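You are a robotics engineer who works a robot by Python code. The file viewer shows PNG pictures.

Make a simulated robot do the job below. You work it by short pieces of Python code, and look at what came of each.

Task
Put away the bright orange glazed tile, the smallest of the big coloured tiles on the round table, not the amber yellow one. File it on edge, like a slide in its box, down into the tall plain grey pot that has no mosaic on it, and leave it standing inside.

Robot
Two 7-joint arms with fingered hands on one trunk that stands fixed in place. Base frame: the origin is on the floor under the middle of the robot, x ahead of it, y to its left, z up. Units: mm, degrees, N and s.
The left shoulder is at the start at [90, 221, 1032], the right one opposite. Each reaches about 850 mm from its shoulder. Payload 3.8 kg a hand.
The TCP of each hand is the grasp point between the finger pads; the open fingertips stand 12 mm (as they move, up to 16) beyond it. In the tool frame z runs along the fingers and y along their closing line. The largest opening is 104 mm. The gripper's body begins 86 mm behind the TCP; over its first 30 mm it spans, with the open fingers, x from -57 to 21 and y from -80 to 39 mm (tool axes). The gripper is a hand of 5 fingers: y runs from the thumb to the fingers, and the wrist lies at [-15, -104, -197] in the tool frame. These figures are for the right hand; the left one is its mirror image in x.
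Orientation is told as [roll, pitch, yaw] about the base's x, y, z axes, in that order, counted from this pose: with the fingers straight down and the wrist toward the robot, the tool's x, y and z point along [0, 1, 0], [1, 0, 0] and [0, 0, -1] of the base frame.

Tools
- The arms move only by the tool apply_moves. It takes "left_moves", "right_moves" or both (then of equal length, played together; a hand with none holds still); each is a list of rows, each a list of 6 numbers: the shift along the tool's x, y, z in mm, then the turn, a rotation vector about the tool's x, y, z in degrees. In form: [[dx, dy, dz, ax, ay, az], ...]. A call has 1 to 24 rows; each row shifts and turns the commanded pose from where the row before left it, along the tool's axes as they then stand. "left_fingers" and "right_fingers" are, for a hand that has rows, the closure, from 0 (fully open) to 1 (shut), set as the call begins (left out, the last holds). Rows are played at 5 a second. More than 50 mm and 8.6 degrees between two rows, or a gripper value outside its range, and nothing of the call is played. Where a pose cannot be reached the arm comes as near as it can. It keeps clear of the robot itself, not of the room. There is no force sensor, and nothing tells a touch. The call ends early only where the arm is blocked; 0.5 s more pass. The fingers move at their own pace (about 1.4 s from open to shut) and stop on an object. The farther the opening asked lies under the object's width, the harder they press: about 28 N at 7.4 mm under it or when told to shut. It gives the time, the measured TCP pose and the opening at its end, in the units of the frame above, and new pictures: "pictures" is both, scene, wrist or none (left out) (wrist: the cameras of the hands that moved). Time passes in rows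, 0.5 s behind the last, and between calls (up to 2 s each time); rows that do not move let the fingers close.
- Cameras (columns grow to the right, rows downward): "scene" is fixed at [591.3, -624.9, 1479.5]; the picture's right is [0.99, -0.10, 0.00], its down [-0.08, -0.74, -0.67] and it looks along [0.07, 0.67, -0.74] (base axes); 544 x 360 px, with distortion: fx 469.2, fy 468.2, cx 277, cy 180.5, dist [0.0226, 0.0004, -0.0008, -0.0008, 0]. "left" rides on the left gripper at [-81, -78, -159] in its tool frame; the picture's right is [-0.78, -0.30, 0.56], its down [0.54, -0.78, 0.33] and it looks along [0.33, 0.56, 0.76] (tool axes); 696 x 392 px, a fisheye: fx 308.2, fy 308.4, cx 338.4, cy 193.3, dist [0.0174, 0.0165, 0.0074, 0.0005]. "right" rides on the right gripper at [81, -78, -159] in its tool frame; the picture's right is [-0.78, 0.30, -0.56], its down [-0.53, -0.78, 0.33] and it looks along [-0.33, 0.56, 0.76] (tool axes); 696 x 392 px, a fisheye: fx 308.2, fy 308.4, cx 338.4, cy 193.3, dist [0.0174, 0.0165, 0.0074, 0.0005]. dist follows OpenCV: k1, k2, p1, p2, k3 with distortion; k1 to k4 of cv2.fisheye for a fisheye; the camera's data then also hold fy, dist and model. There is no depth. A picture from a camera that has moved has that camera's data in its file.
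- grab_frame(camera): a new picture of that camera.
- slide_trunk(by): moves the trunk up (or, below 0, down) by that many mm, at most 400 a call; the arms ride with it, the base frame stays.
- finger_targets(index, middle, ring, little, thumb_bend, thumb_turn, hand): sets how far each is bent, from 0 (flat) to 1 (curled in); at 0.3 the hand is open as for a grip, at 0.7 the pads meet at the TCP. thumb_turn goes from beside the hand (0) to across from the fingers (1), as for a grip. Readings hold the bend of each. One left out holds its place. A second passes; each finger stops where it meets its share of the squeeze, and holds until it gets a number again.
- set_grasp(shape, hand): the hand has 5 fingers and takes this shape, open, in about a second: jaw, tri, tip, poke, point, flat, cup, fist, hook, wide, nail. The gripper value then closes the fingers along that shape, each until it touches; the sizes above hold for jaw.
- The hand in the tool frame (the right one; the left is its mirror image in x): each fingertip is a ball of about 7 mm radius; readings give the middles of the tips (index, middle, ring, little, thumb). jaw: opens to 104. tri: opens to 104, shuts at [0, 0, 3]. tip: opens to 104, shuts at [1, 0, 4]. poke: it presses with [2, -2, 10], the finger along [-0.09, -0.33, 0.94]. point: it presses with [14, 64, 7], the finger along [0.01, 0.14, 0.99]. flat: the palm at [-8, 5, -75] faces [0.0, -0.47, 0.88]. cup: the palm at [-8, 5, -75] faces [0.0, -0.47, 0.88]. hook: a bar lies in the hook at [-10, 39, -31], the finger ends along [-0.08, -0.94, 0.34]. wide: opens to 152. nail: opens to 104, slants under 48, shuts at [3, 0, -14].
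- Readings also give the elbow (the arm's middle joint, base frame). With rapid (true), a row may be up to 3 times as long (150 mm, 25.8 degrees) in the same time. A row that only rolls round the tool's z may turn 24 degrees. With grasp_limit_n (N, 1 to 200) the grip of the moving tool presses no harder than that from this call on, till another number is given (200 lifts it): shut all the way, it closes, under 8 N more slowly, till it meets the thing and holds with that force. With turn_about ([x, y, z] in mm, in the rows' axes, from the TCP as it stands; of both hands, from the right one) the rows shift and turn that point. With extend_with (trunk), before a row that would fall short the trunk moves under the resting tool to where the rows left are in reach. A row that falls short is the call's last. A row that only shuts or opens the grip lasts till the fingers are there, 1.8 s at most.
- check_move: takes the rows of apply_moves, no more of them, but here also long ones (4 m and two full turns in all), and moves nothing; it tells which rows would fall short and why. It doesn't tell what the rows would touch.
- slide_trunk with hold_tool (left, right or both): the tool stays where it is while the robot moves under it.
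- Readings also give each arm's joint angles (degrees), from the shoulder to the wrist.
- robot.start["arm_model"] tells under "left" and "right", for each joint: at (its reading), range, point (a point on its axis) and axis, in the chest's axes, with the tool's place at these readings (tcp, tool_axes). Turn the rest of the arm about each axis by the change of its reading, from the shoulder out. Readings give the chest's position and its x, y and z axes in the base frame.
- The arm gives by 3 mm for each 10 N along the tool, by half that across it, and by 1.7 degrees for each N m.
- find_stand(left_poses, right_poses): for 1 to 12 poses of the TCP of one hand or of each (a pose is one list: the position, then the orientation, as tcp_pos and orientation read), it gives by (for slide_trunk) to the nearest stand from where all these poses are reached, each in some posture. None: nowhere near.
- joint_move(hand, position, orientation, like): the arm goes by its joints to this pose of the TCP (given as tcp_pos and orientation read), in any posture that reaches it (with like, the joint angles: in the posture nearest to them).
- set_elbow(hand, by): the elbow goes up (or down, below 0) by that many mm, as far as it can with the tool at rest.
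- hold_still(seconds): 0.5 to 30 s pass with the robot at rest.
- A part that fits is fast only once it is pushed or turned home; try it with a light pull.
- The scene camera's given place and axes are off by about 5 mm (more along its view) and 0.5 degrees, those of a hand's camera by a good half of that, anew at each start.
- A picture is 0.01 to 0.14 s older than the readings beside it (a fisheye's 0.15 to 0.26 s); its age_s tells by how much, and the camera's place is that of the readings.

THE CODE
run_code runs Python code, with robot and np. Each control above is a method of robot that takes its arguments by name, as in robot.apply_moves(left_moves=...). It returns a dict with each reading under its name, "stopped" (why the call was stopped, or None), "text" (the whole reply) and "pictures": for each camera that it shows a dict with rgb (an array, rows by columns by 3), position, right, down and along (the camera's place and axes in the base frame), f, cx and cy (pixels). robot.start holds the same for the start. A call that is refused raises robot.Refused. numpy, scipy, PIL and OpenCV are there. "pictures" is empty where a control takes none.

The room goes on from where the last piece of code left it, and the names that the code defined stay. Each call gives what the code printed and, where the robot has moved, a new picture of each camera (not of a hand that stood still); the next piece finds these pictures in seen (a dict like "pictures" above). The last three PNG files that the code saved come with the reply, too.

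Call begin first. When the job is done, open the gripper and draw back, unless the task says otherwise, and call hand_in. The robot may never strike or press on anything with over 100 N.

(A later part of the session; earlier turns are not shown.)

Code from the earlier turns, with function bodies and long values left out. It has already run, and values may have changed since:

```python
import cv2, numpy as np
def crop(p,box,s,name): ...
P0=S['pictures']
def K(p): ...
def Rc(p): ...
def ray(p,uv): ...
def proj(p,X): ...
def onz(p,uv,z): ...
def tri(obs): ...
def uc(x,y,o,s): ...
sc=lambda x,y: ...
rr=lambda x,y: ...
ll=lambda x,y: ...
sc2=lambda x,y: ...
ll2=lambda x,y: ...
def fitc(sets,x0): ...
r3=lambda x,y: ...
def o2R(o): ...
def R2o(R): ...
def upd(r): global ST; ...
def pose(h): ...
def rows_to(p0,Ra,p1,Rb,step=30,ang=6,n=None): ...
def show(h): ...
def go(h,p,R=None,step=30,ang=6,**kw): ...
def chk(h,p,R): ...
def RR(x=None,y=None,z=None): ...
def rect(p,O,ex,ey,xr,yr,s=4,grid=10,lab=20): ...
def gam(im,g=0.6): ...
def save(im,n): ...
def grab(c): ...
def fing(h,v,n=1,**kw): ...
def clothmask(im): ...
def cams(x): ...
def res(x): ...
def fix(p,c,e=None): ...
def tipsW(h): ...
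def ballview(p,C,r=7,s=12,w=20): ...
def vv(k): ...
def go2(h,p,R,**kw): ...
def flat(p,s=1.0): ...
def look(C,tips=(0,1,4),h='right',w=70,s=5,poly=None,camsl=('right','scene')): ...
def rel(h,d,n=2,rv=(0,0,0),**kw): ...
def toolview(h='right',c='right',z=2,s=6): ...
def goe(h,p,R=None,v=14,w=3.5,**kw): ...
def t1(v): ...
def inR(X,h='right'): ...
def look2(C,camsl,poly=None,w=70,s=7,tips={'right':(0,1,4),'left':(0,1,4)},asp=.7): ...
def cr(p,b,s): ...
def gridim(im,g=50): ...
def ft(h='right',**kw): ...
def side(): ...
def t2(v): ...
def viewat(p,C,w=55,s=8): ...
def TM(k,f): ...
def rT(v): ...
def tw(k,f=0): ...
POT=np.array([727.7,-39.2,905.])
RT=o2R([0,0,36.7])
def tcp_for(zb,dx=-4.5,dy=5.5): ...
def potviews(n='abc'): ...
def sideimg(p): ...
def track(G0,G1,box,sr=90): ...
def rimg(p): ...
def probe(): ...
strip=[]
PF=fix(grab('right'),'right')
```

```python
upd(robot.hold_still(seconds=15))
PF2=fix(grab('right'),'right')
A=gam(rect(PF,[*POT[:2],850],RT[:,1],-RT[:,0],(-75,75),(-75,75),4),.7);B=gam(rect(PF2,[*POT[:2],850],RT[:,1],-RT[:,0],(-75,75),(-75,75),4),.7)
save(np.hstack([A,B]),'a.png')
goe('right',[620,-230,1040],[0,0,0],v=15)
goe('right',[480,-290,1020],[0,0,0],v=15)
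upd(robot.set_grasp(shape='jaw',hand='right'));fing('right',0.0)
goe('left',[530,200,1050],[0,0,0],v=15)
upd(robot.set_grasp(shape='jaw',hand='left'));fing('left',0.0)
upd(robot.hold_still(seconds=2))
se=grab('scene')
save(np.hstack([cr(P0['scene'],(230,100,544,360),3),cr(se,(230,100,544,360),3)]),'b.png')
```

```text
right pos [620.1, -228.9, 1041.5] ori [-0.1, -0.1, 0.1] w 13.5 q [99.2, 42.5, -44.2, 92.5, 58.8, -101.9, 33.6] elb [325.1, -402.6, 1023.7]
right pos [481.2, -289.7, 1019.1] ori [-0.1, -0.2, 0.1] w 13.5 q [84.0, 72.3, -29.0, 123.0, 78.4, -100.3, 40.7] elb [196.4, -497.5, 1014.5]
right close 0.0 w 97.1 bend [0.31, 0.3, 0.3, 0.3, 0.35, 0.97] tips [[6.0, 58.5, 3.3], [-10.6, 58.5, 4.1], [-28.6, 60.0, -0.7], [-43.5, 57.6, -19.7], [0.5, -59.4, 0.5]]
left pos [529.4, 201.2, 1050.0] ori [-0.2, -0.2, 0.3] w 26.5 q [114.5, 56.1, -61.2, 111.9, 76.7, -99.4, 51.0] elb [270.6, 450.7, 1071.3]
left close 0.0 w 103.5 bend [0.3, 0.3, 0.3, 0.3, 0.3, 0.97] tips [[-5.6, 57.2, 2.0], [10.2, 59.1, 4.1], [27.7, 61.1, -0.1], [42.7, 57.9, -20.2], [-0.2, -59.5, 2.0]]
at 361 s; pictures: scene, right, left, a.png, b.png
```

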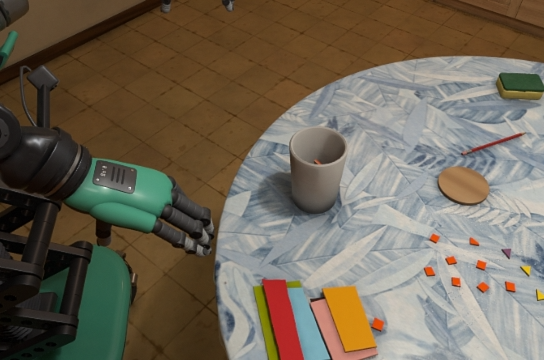

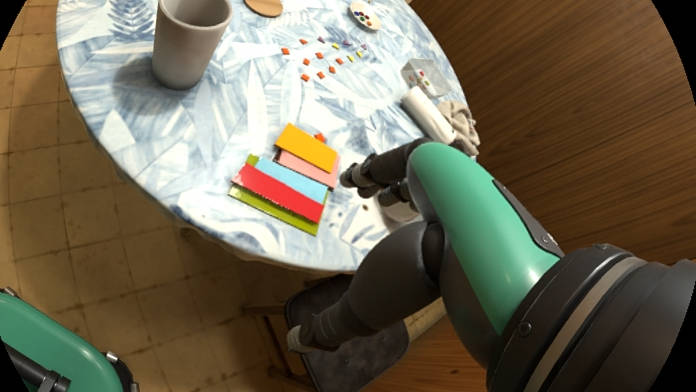

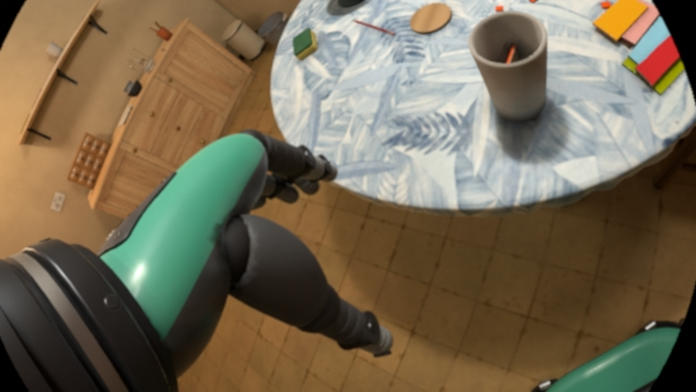

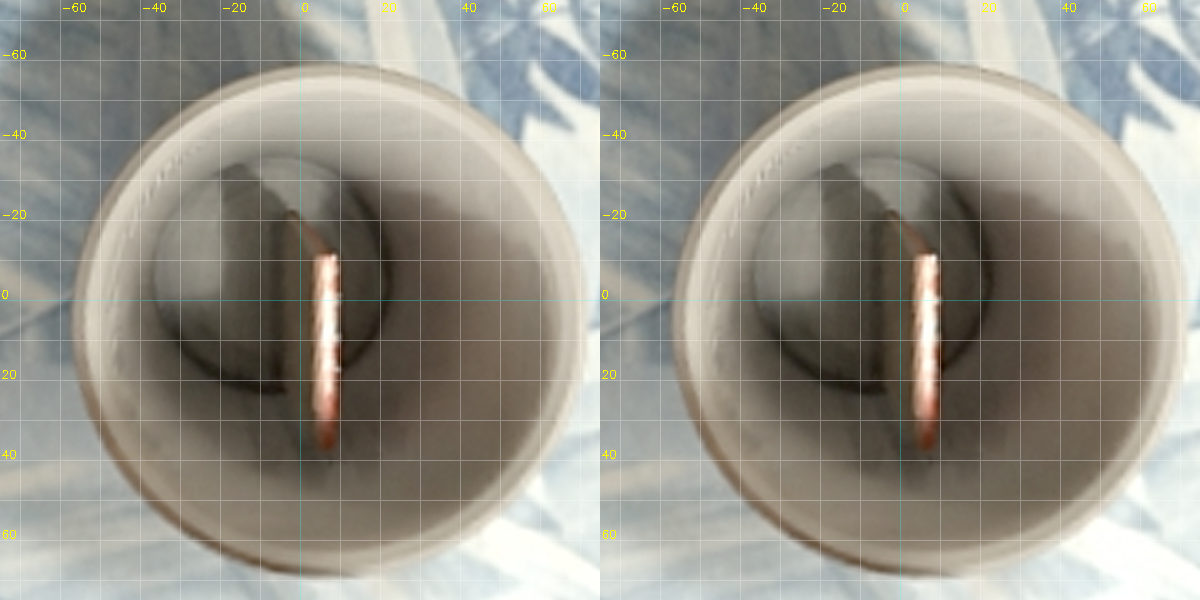

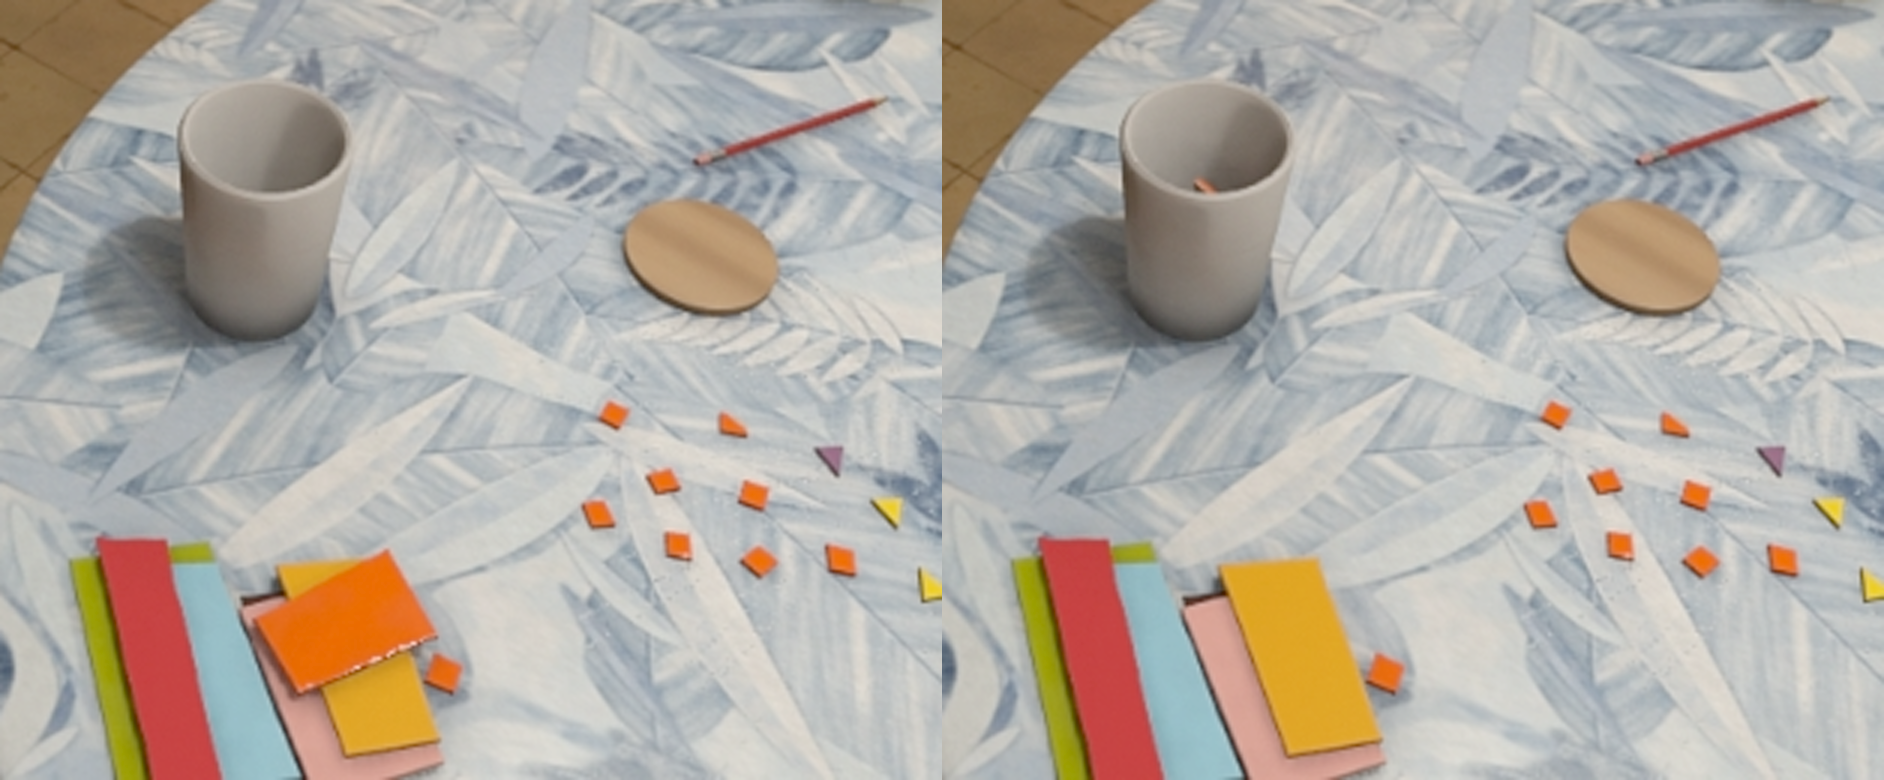

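Request:
hand_in()

```text
Handed in.
```

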